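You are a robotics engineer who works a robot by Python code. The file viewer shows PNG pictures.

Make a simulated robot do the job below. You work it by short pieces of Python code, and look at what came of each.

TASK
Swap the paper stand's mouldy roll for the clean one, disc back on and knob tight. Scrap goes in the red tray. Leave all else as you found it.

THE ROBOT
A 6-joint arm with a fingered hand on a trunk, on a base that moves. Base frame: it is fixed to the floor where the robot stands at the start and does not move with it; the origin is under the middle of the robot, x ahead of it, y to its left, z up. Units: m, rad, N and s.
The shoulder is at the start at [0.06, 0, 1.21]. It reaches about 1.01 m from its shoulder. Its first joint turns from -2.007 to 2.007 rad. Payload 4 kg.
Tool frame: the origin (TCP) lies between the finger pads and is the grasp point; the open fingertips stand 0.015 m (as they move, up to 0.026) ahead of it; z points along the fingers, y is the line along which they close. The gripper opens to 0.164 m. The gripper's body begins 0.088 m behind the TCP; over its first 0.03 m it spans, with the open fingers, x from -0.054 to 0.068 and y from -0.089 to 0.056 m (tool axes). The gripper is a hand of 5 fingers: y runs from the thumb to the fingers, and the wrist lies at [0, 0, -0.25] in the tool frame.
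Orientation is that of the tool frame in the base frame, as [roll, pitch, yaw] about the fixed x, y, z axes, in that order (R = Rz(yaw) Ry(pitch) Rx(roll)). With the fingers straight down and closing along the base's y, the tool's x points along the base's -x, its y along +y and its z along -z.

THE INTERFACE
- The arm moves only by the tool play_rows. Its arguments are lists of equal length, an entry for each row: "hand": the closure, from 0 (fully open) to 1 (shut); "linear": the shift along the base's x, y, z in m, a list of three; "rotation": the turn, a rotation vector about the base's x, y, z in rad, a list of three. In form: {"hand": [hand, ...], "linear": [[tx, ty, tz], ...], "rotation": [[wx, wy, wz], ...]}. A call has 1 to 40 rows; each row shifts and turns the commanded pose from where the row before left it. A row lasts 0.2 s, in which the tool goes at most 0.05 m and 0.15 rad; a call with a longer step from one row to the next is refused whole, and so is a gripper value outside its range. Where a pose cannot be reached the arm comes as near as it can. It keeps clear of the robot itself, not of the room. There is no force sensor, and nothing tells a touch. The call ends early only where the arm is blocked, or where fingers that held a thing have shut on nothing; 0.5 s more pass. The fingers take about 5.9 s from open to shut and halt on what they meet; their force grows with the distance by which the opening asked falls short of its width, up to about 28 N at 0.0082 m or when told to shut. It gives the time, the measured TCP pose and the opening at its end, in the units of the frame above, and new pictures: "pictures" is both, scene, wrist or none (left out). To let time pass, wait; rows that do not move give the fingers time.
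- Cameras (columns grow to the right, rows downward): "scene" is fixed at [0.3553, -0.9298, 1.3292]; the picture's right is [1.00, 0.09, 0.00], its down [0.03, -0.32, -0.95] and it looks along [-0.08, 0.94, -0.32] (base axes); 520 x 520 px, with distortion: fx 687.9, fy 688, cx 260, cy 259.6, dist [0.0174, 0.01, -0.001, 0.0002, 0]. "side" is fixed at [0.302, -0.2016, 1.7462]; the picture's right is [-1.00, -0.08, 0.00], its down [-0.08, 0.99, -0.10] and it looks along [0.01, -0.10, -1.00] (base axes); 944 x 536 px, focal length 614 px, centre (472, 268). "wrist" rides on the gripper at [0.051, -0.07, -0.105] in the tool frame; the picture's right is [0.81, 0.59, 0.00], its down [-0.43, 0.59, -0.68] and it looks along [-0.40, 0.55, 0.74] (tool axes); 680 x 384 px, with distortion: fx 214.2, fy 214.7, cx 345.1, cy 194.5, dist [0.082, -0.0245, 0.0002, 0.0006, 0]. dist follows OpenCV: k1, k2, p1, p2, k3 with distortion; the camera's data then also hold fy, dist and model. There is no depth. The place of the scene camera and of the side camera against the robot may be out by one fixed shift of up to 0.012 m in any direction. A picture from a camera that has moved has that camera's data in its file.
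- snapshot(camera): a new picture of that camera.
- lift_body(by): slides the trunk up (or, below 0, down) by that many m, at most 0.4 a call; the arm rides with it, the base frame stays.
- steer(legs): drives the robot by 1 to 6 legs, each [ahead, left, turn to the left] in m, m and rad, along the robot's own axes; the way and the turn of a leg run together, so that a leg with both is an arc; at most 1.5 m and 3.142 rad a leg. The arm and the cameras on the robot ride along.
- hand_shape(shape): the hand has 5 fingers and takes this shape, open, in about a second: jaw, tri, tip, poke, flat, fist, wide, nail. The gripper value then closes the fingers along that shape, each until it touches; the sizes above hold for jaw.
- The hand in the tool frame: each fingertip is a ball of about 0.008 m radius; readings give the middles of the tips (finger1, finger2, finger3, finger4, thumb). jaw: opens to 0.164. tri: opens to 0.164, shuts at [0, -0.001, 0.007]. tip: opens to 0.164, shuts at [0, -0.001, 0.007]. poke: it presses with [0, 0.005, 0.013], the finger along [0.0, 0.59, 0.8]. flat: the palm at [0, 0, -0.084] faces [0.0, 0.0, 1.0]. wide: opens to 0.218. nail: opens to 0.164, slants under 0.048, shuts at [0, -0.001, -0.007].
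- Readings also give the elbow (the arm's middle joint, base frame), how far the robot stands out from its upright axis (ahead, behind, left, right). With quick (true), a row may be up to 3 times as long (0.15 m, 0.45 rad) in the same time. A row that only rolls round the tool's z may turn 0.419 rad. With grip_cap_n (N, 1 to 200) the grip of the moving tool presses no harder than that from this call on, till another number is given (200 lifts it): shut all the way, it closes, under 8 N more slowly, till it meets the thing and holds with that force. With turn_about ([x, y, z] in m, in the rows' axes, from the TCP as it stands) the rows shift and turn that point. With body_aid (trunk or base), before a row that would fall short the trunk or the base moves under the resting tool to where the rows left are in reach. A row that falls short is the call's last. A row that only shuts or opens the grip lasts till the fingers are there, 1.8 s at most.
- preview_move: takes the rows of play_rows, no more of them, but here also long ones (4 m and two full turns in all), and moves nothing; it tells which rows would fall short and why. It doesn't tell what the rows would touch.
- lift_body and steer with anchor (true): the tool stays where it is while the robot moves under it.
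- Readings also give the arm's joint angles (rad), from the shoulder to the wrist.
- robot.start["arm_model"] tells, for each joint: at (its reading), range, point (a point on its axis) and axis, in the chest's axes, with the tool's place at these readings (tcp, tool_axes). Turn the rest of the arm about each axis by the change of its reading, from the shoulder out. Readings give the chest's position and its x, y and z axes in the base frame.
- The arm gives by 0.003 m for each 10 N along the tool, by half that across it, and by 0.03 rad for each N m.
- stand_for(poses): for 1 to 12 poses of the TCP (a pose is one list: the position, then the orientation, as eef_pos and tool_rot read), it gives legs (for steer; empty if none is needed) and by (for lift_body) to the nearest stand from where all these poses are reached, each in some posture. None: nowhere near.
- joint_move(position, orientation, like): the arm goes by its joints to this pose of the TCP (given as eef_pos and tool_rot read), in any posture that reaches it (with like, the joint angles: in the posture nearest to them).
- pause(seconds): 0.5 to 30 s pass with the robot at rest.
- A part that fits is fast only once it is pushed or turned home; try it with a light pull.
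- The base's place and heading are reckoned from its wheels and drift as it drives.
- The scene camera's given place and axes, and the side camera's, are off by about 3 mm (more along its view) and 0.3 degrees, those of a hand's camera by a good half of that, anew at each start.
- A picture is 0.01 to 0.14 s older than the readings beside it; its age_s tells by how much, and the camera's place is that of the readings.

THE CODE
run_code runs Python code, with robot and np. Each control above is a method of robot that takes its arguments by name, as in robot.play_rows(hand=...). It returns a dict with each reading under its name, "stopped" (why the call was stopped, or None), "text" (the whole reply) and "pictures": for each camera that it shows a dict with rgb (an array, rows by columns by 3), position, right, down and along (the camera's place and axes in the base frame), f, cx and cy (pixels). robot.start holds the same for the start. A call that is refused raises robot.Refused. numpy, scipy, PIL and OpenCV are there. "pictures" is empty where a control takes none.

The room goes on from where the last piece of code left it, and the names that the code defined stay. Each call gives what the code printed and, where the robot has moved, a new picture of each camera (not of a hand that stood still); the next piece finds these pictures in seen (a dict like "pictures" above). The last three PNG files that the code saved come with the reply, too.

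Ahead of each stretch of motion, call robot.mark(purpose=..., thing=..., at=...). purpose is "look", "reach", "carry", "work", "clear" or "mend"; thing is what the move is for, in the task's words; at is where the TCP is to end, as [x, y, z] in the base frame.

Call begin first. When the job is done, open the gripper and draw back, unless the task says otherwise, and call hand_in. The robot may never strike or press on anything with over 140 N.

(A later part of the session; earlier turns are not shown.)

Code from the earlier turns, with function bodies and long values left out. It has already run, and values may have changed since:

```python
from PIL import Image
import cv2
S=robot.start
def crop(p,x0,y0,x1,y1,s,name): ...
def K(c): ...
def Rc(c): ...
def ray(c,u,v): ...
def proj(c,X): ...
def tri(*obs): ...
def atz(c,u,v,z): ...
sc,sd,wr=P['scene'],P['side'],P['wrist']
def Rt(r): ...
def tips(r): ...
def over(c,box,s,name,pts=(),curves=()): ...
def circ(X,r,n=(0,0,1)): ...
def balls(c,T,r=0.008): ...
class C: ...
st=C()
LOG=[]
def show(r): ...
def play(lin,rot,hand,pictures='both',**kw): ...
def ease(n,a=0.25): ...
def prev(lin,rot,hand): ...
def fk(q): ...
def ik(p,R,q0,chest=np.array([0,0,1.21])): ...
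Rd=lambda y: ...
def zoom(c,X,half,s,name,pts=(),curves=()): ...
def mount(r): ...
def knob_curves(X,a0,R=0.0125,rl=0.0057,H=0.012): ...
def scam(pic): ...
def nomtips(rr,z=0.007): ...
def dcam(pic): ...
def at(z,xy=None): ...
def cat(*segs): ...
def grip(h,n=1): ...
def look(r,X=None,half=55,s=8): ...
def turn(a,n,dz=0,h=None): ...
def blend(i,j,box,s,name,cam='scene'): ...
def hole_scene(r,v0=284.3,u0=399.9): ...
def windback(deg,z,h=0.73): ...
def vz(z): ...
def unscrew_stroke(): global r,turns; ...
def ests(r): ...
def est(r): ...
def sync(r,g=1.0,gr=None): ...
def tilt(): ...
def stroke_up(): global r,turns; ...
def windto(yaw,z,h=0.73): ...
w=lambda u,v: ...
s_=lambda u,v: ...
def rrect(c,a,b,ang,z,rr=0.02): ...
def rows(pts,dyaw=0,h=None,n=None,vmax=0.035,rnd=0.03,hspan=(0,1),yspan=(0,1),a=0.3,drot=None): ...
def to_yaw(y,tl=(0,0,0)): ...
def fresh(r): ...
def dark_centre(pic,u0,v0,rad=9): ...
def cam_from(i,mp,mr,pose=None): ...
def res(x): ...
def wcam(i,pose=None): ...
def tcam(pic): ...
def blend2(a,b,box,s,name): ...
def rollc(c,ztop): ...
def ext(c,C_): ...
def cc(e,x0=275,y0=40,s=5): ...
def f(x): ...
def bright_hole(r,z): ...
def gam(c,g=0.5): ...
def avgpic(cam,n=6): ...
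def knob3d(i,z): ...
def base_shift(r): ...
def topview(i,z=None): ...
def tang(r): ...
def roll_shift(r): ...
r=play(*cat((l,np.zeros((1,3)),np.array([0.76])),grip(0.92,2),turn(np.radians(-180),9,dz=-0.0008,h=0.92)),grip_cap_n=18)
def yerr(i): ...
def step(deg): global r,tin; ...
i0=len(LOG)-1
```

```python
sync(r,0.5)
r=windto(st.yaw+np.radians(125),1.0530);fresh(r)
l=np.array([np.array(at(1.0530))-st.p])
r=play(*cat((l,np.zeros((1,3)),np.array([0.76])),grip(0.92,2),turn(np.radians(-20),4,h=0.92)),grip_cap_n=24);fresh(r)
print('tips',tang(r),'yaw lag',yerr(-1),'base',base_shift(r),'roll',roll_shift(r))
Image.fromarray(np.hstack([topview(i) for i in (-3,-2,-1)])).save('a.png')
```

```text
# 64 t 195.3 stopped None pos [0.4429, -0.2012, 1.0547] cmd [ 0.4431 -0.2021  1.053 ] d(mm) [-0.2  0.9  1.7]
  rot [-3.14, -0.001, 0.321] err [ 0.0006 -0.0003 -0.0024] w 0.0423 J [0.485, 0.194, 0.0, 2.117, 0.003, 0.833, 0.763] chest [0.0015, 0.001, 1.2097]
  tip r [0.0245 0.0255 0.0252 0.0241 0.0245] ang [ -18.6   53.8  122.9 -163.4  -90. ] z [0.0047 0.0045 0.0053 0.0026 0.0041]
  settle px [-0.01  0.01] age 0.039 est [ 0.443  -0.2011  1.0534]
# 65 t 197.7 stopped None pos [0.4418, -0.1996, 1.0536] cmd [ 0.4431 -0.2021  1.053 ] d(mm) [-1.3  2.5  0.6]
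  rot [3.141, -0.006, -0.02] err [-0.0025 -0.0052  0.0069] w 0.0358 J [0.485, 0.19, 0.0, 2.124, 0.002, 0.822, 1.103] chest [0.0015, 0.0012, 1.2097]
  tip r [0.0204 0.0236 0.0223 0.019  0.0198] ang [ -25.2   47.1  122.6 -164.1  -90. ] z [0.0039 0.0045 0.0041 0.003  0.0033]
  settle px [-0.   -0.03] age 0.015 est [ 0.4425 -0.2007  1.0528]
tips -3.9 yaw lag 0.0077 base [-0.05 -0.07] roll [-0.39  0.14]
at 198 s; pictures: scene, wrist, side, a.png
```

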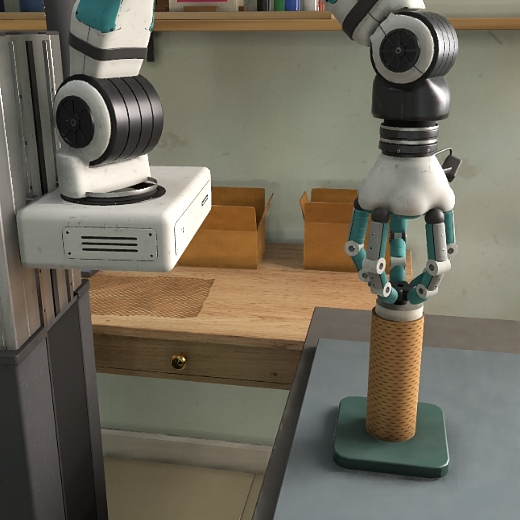

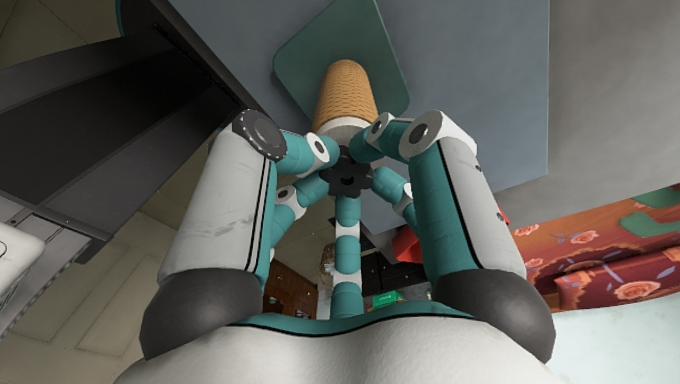

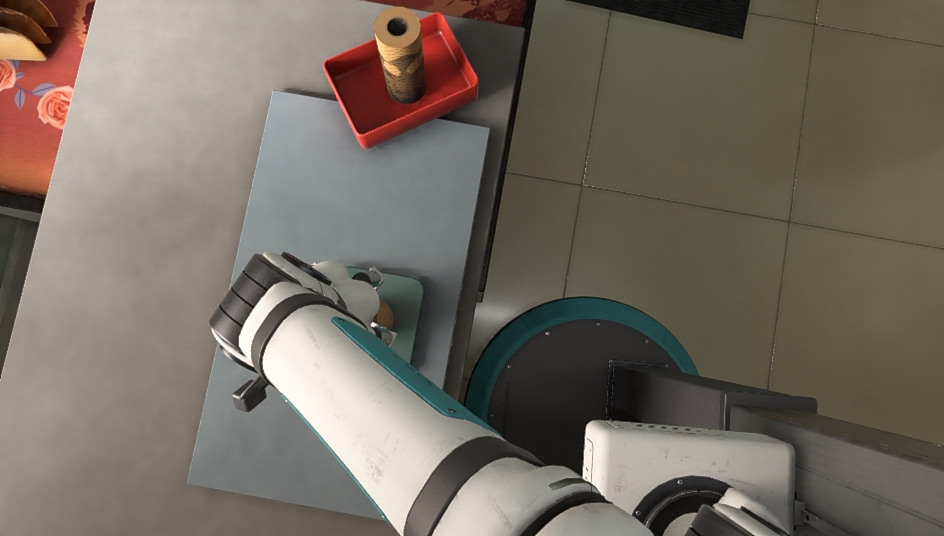

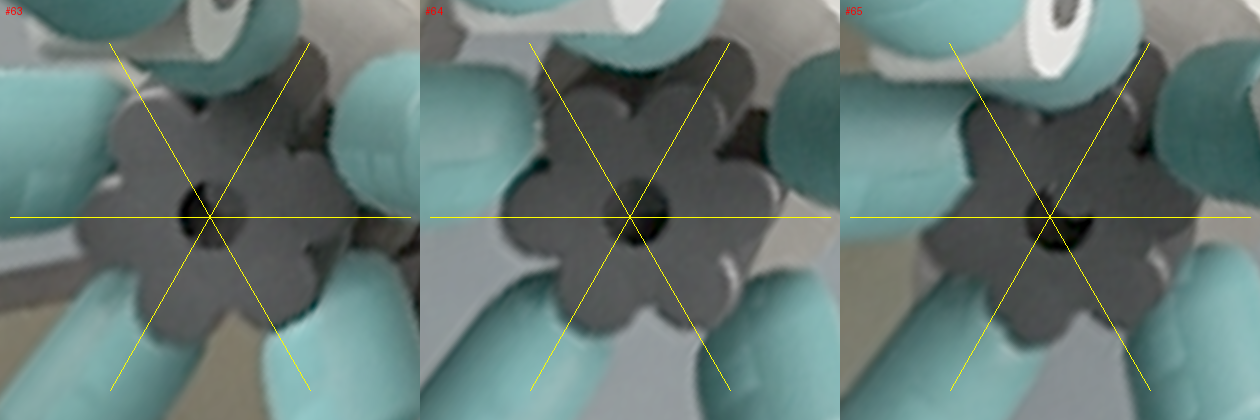

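```python
q=step(10);print(hole_scene(r,v0=vz(1.0526)))
Image.fromarray(np.hstack([topview(i) for i in (-3,-2,-1)])).save('a.png')
blend(-2,-1,(325,260,465,490),4,'b.png')
```

```text
# 66 t 198.7 stopped None pos [0.4422, -0.1996, 1.0536] cmd [ 0.4431 -0.2021  1.053 ] d(mm) [-0.9  2.5  0.6]
  rot [3.139, 0.001, -0.184] err [-0.004   0.0025  0.0175] w 0.0358 J [0.483, 0.194, 0.0, 2.119, -0.003, 0.829, 1.274] chest [-0.0005, 0.0002, 1.2098]
  tip r [0.0219 0.0236 0.0223 0.019  0.0198] ang [ -20.8   50.3  122.6 -164.1  -90. ] z [0.0035 0.005  0.0041 0.003  0.0033]
  settle px [ 0.01 -0.03] age 0.019 est [ 0.4431 -0.2011  1.0528]
4.256 tips -2.4 yaw lag 0.0171 base [-0.07 -0.09] roll [-0.45  0.19]
(np.float64(399.85), np.float64(285.05), array([ 0.4432, -0.2021,  1.0524]))
at 199 s; pictures: scene, wrist, side, a.png, b.png
```

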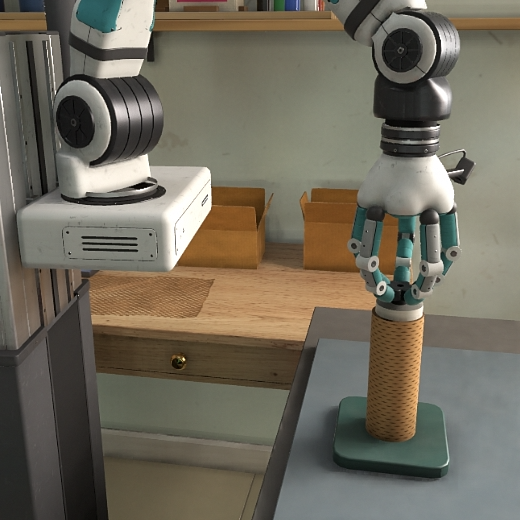

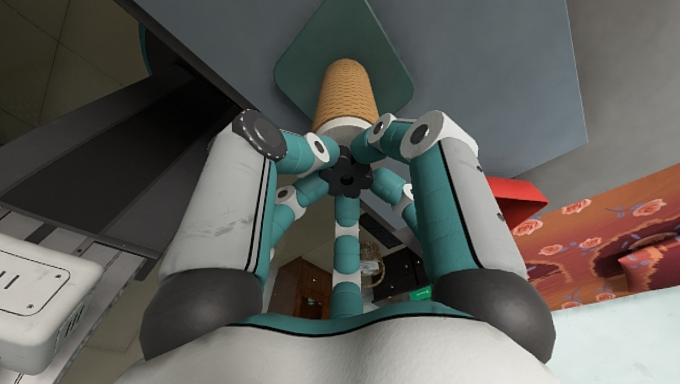

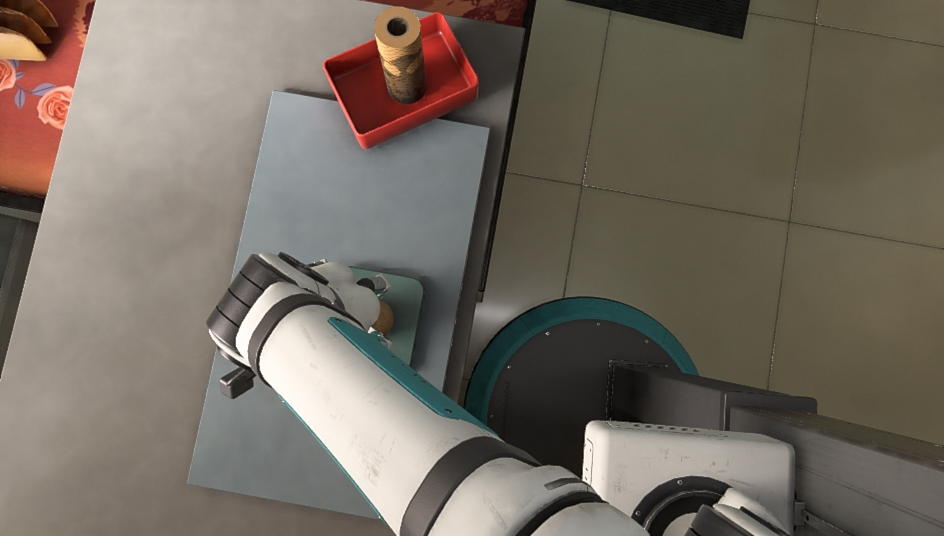

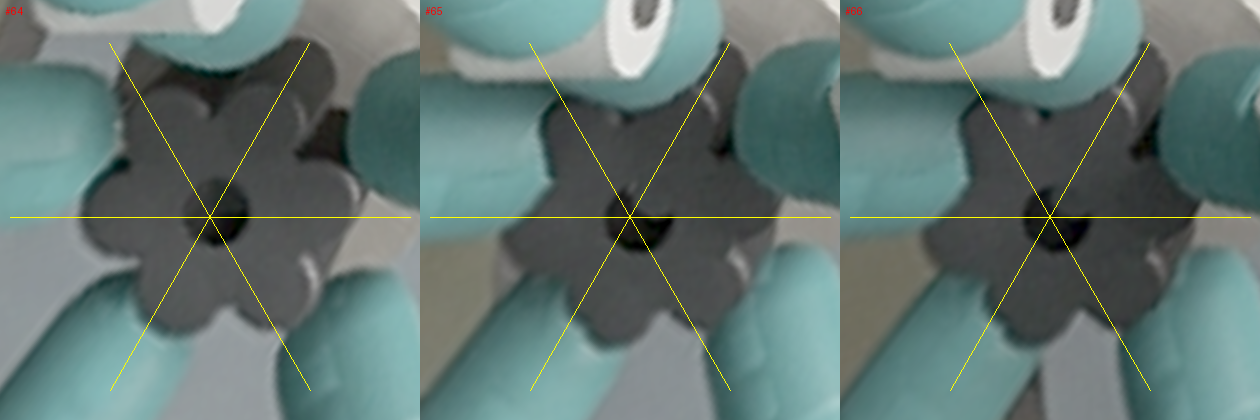

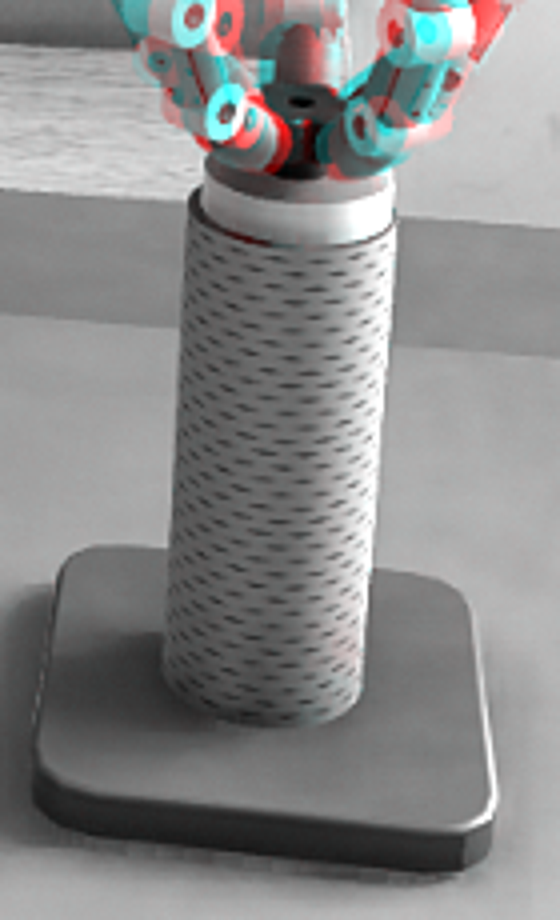

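```python
END=[0.27,-0.42,1.17]
robot.mark(purpose='clear',thing='knob',at=END)
r=play(*grip(0.62));fresh(r)
Image.fromarray(np.hstack([topview(i) for i in (-2,-1)])).save('c.png')
r=play(*rows([at(1.14),END],rnd=0.04,h=0.0,n=18,hspan=(0.0,1.0)));fresh(r)
sdn=robot.snapshot(camera='side')['pictures']['side']
a=np.hstack([sc['rgb'][265:490,325:465],r['pictures']['scene']['rgb'][265:490,325:465]]);crop(a,0,0,280,225,5,'a.png')
blend2(sd,sdn,(100,0,520,536),2,'b.png')
print(hole_scene(r,v0=vz(1.0526)),hole_scene(S,v0=vz(1.0526)))
print('old roll drift',cv2.phaseCorrelate(seen['side']['rgb'].mean(2)[0:110,350:450],sdn['rgb'].mean(2)[0:110,350:450]))
```

```text
# 67 t 200.2 stopped None pos [0.4424, -0.201, 1.0543] cmd [ 0.4431 -0.2021  1.053 ] d(mm) [-0.7  1.1  1.3]
  rot [3.137, 0.002, -0.203] err [-0.0057  0.004  -0.0015] w 0.0618 J [0.485, 0.194, 0.0, 2.117, -0.003, 0.831, 1.292] chest [-0.0005, -0.0002, 1.2098]
  tip r [0.038  0.0387 0.0384 0.0381 0.0391] ang [ -18.6   53.7  126.2 -161.8  -89.6] z [0.0057 0.0064 0.0058 0.0062 0.0078]
  settle px [ 0.01 -0.01] age 0.041 est [ 0.4432 -0.2024  1.0536]
# 68 t 205.0 stopped None pos [0.268, -0.4197, 1.1703] cmd [ 0.27 -0.42  1.17] d(mm) [-2.   0.3  0.3]
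  rot [3.139, 0.002, -0.203] err [-0.0037  0.0036 -0.0015] w 0.1639 J [1.108, 0.129, 0.0, 1.873, -0.003, 1.138, 0.665] chest [0.0007, -0.0007, 1.2098]
  tip r [0.0901 0.0899 0.0904 0.0897 0.0905] ang [ -18.5   54.2  126.3 -162.3  -90.1] z [0.0068 0.007  0.0071 0.0068 0.0069]
  settle px [0.01 0.01] age 0.026 est [ 0.2698 -0.4205  1.1695]
(np.float64(399.85), np.float64(284.95), array([ 0.4432, -0.2021,  1.0526])) (np.float64(399.85), np.float64(284.75), array([ 0.4432, -0.2021,  1.0528]))
old roll drift ((-0.029454528906576627, -0.019661082643708028), 0.6833551261036633)
at 205 s; pictures: scene, wrist, side, c.png, a.png, b.png
```

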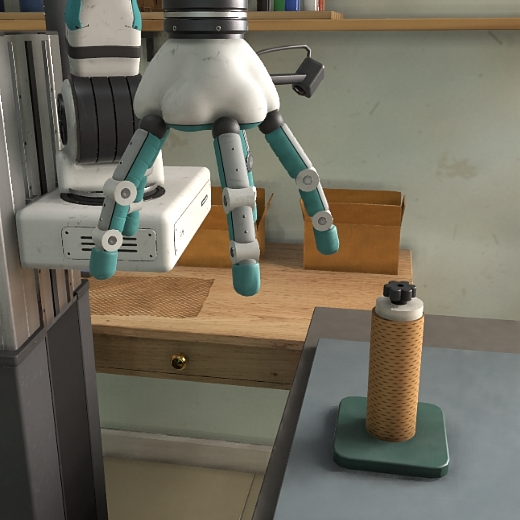

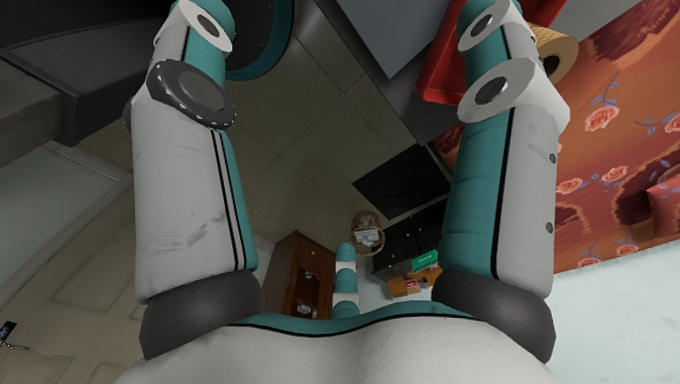

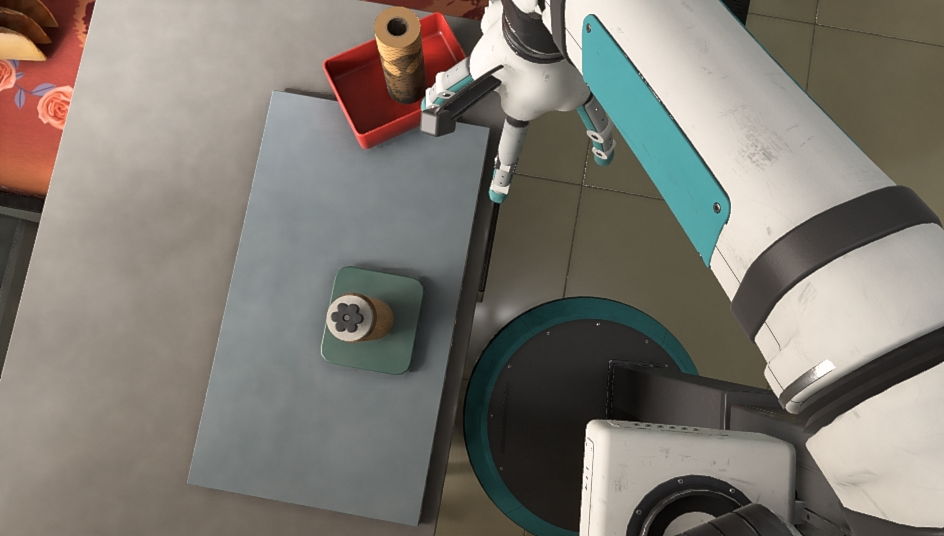

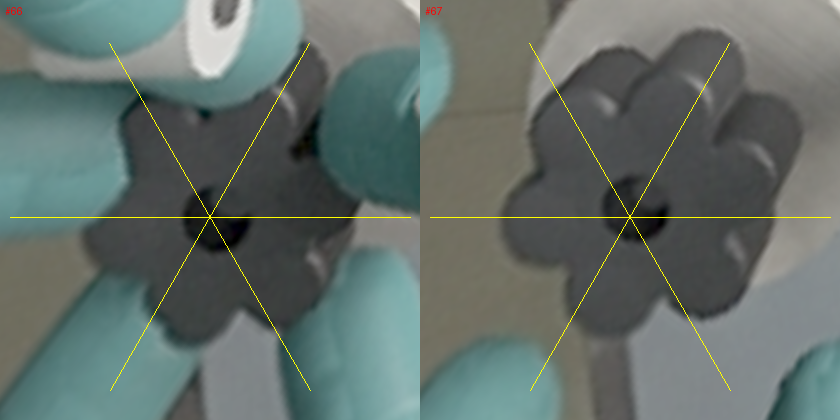

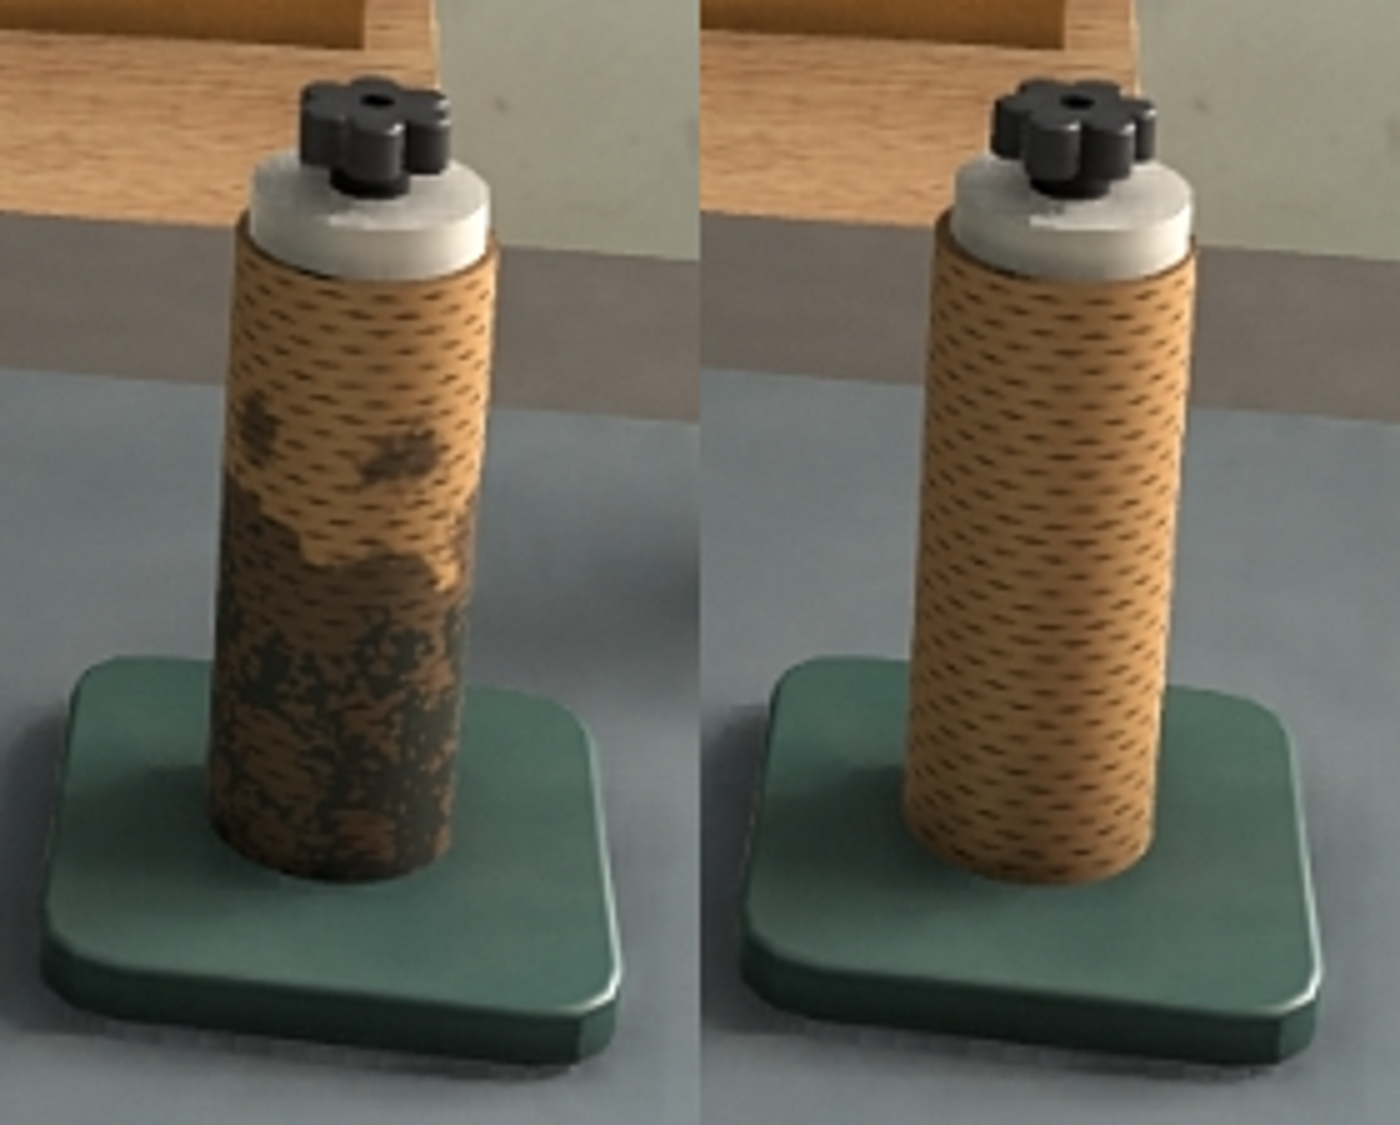

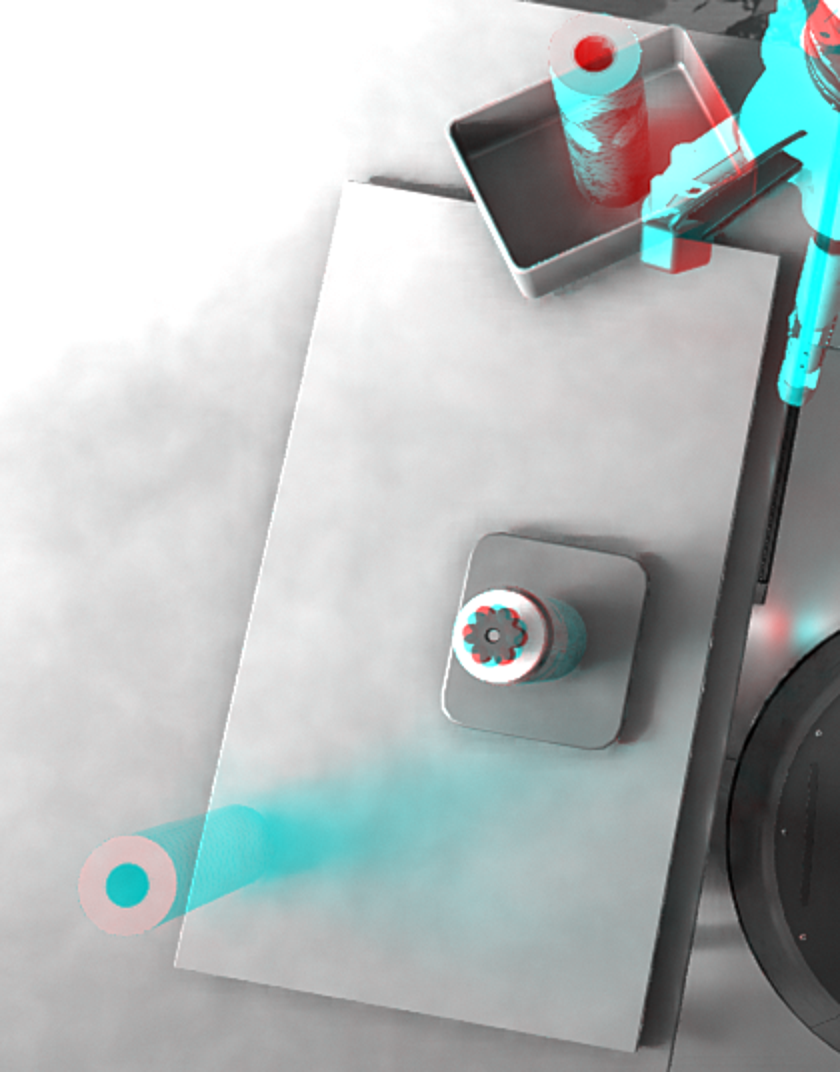

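Request:
hand_in()

```text
Handed in.
```

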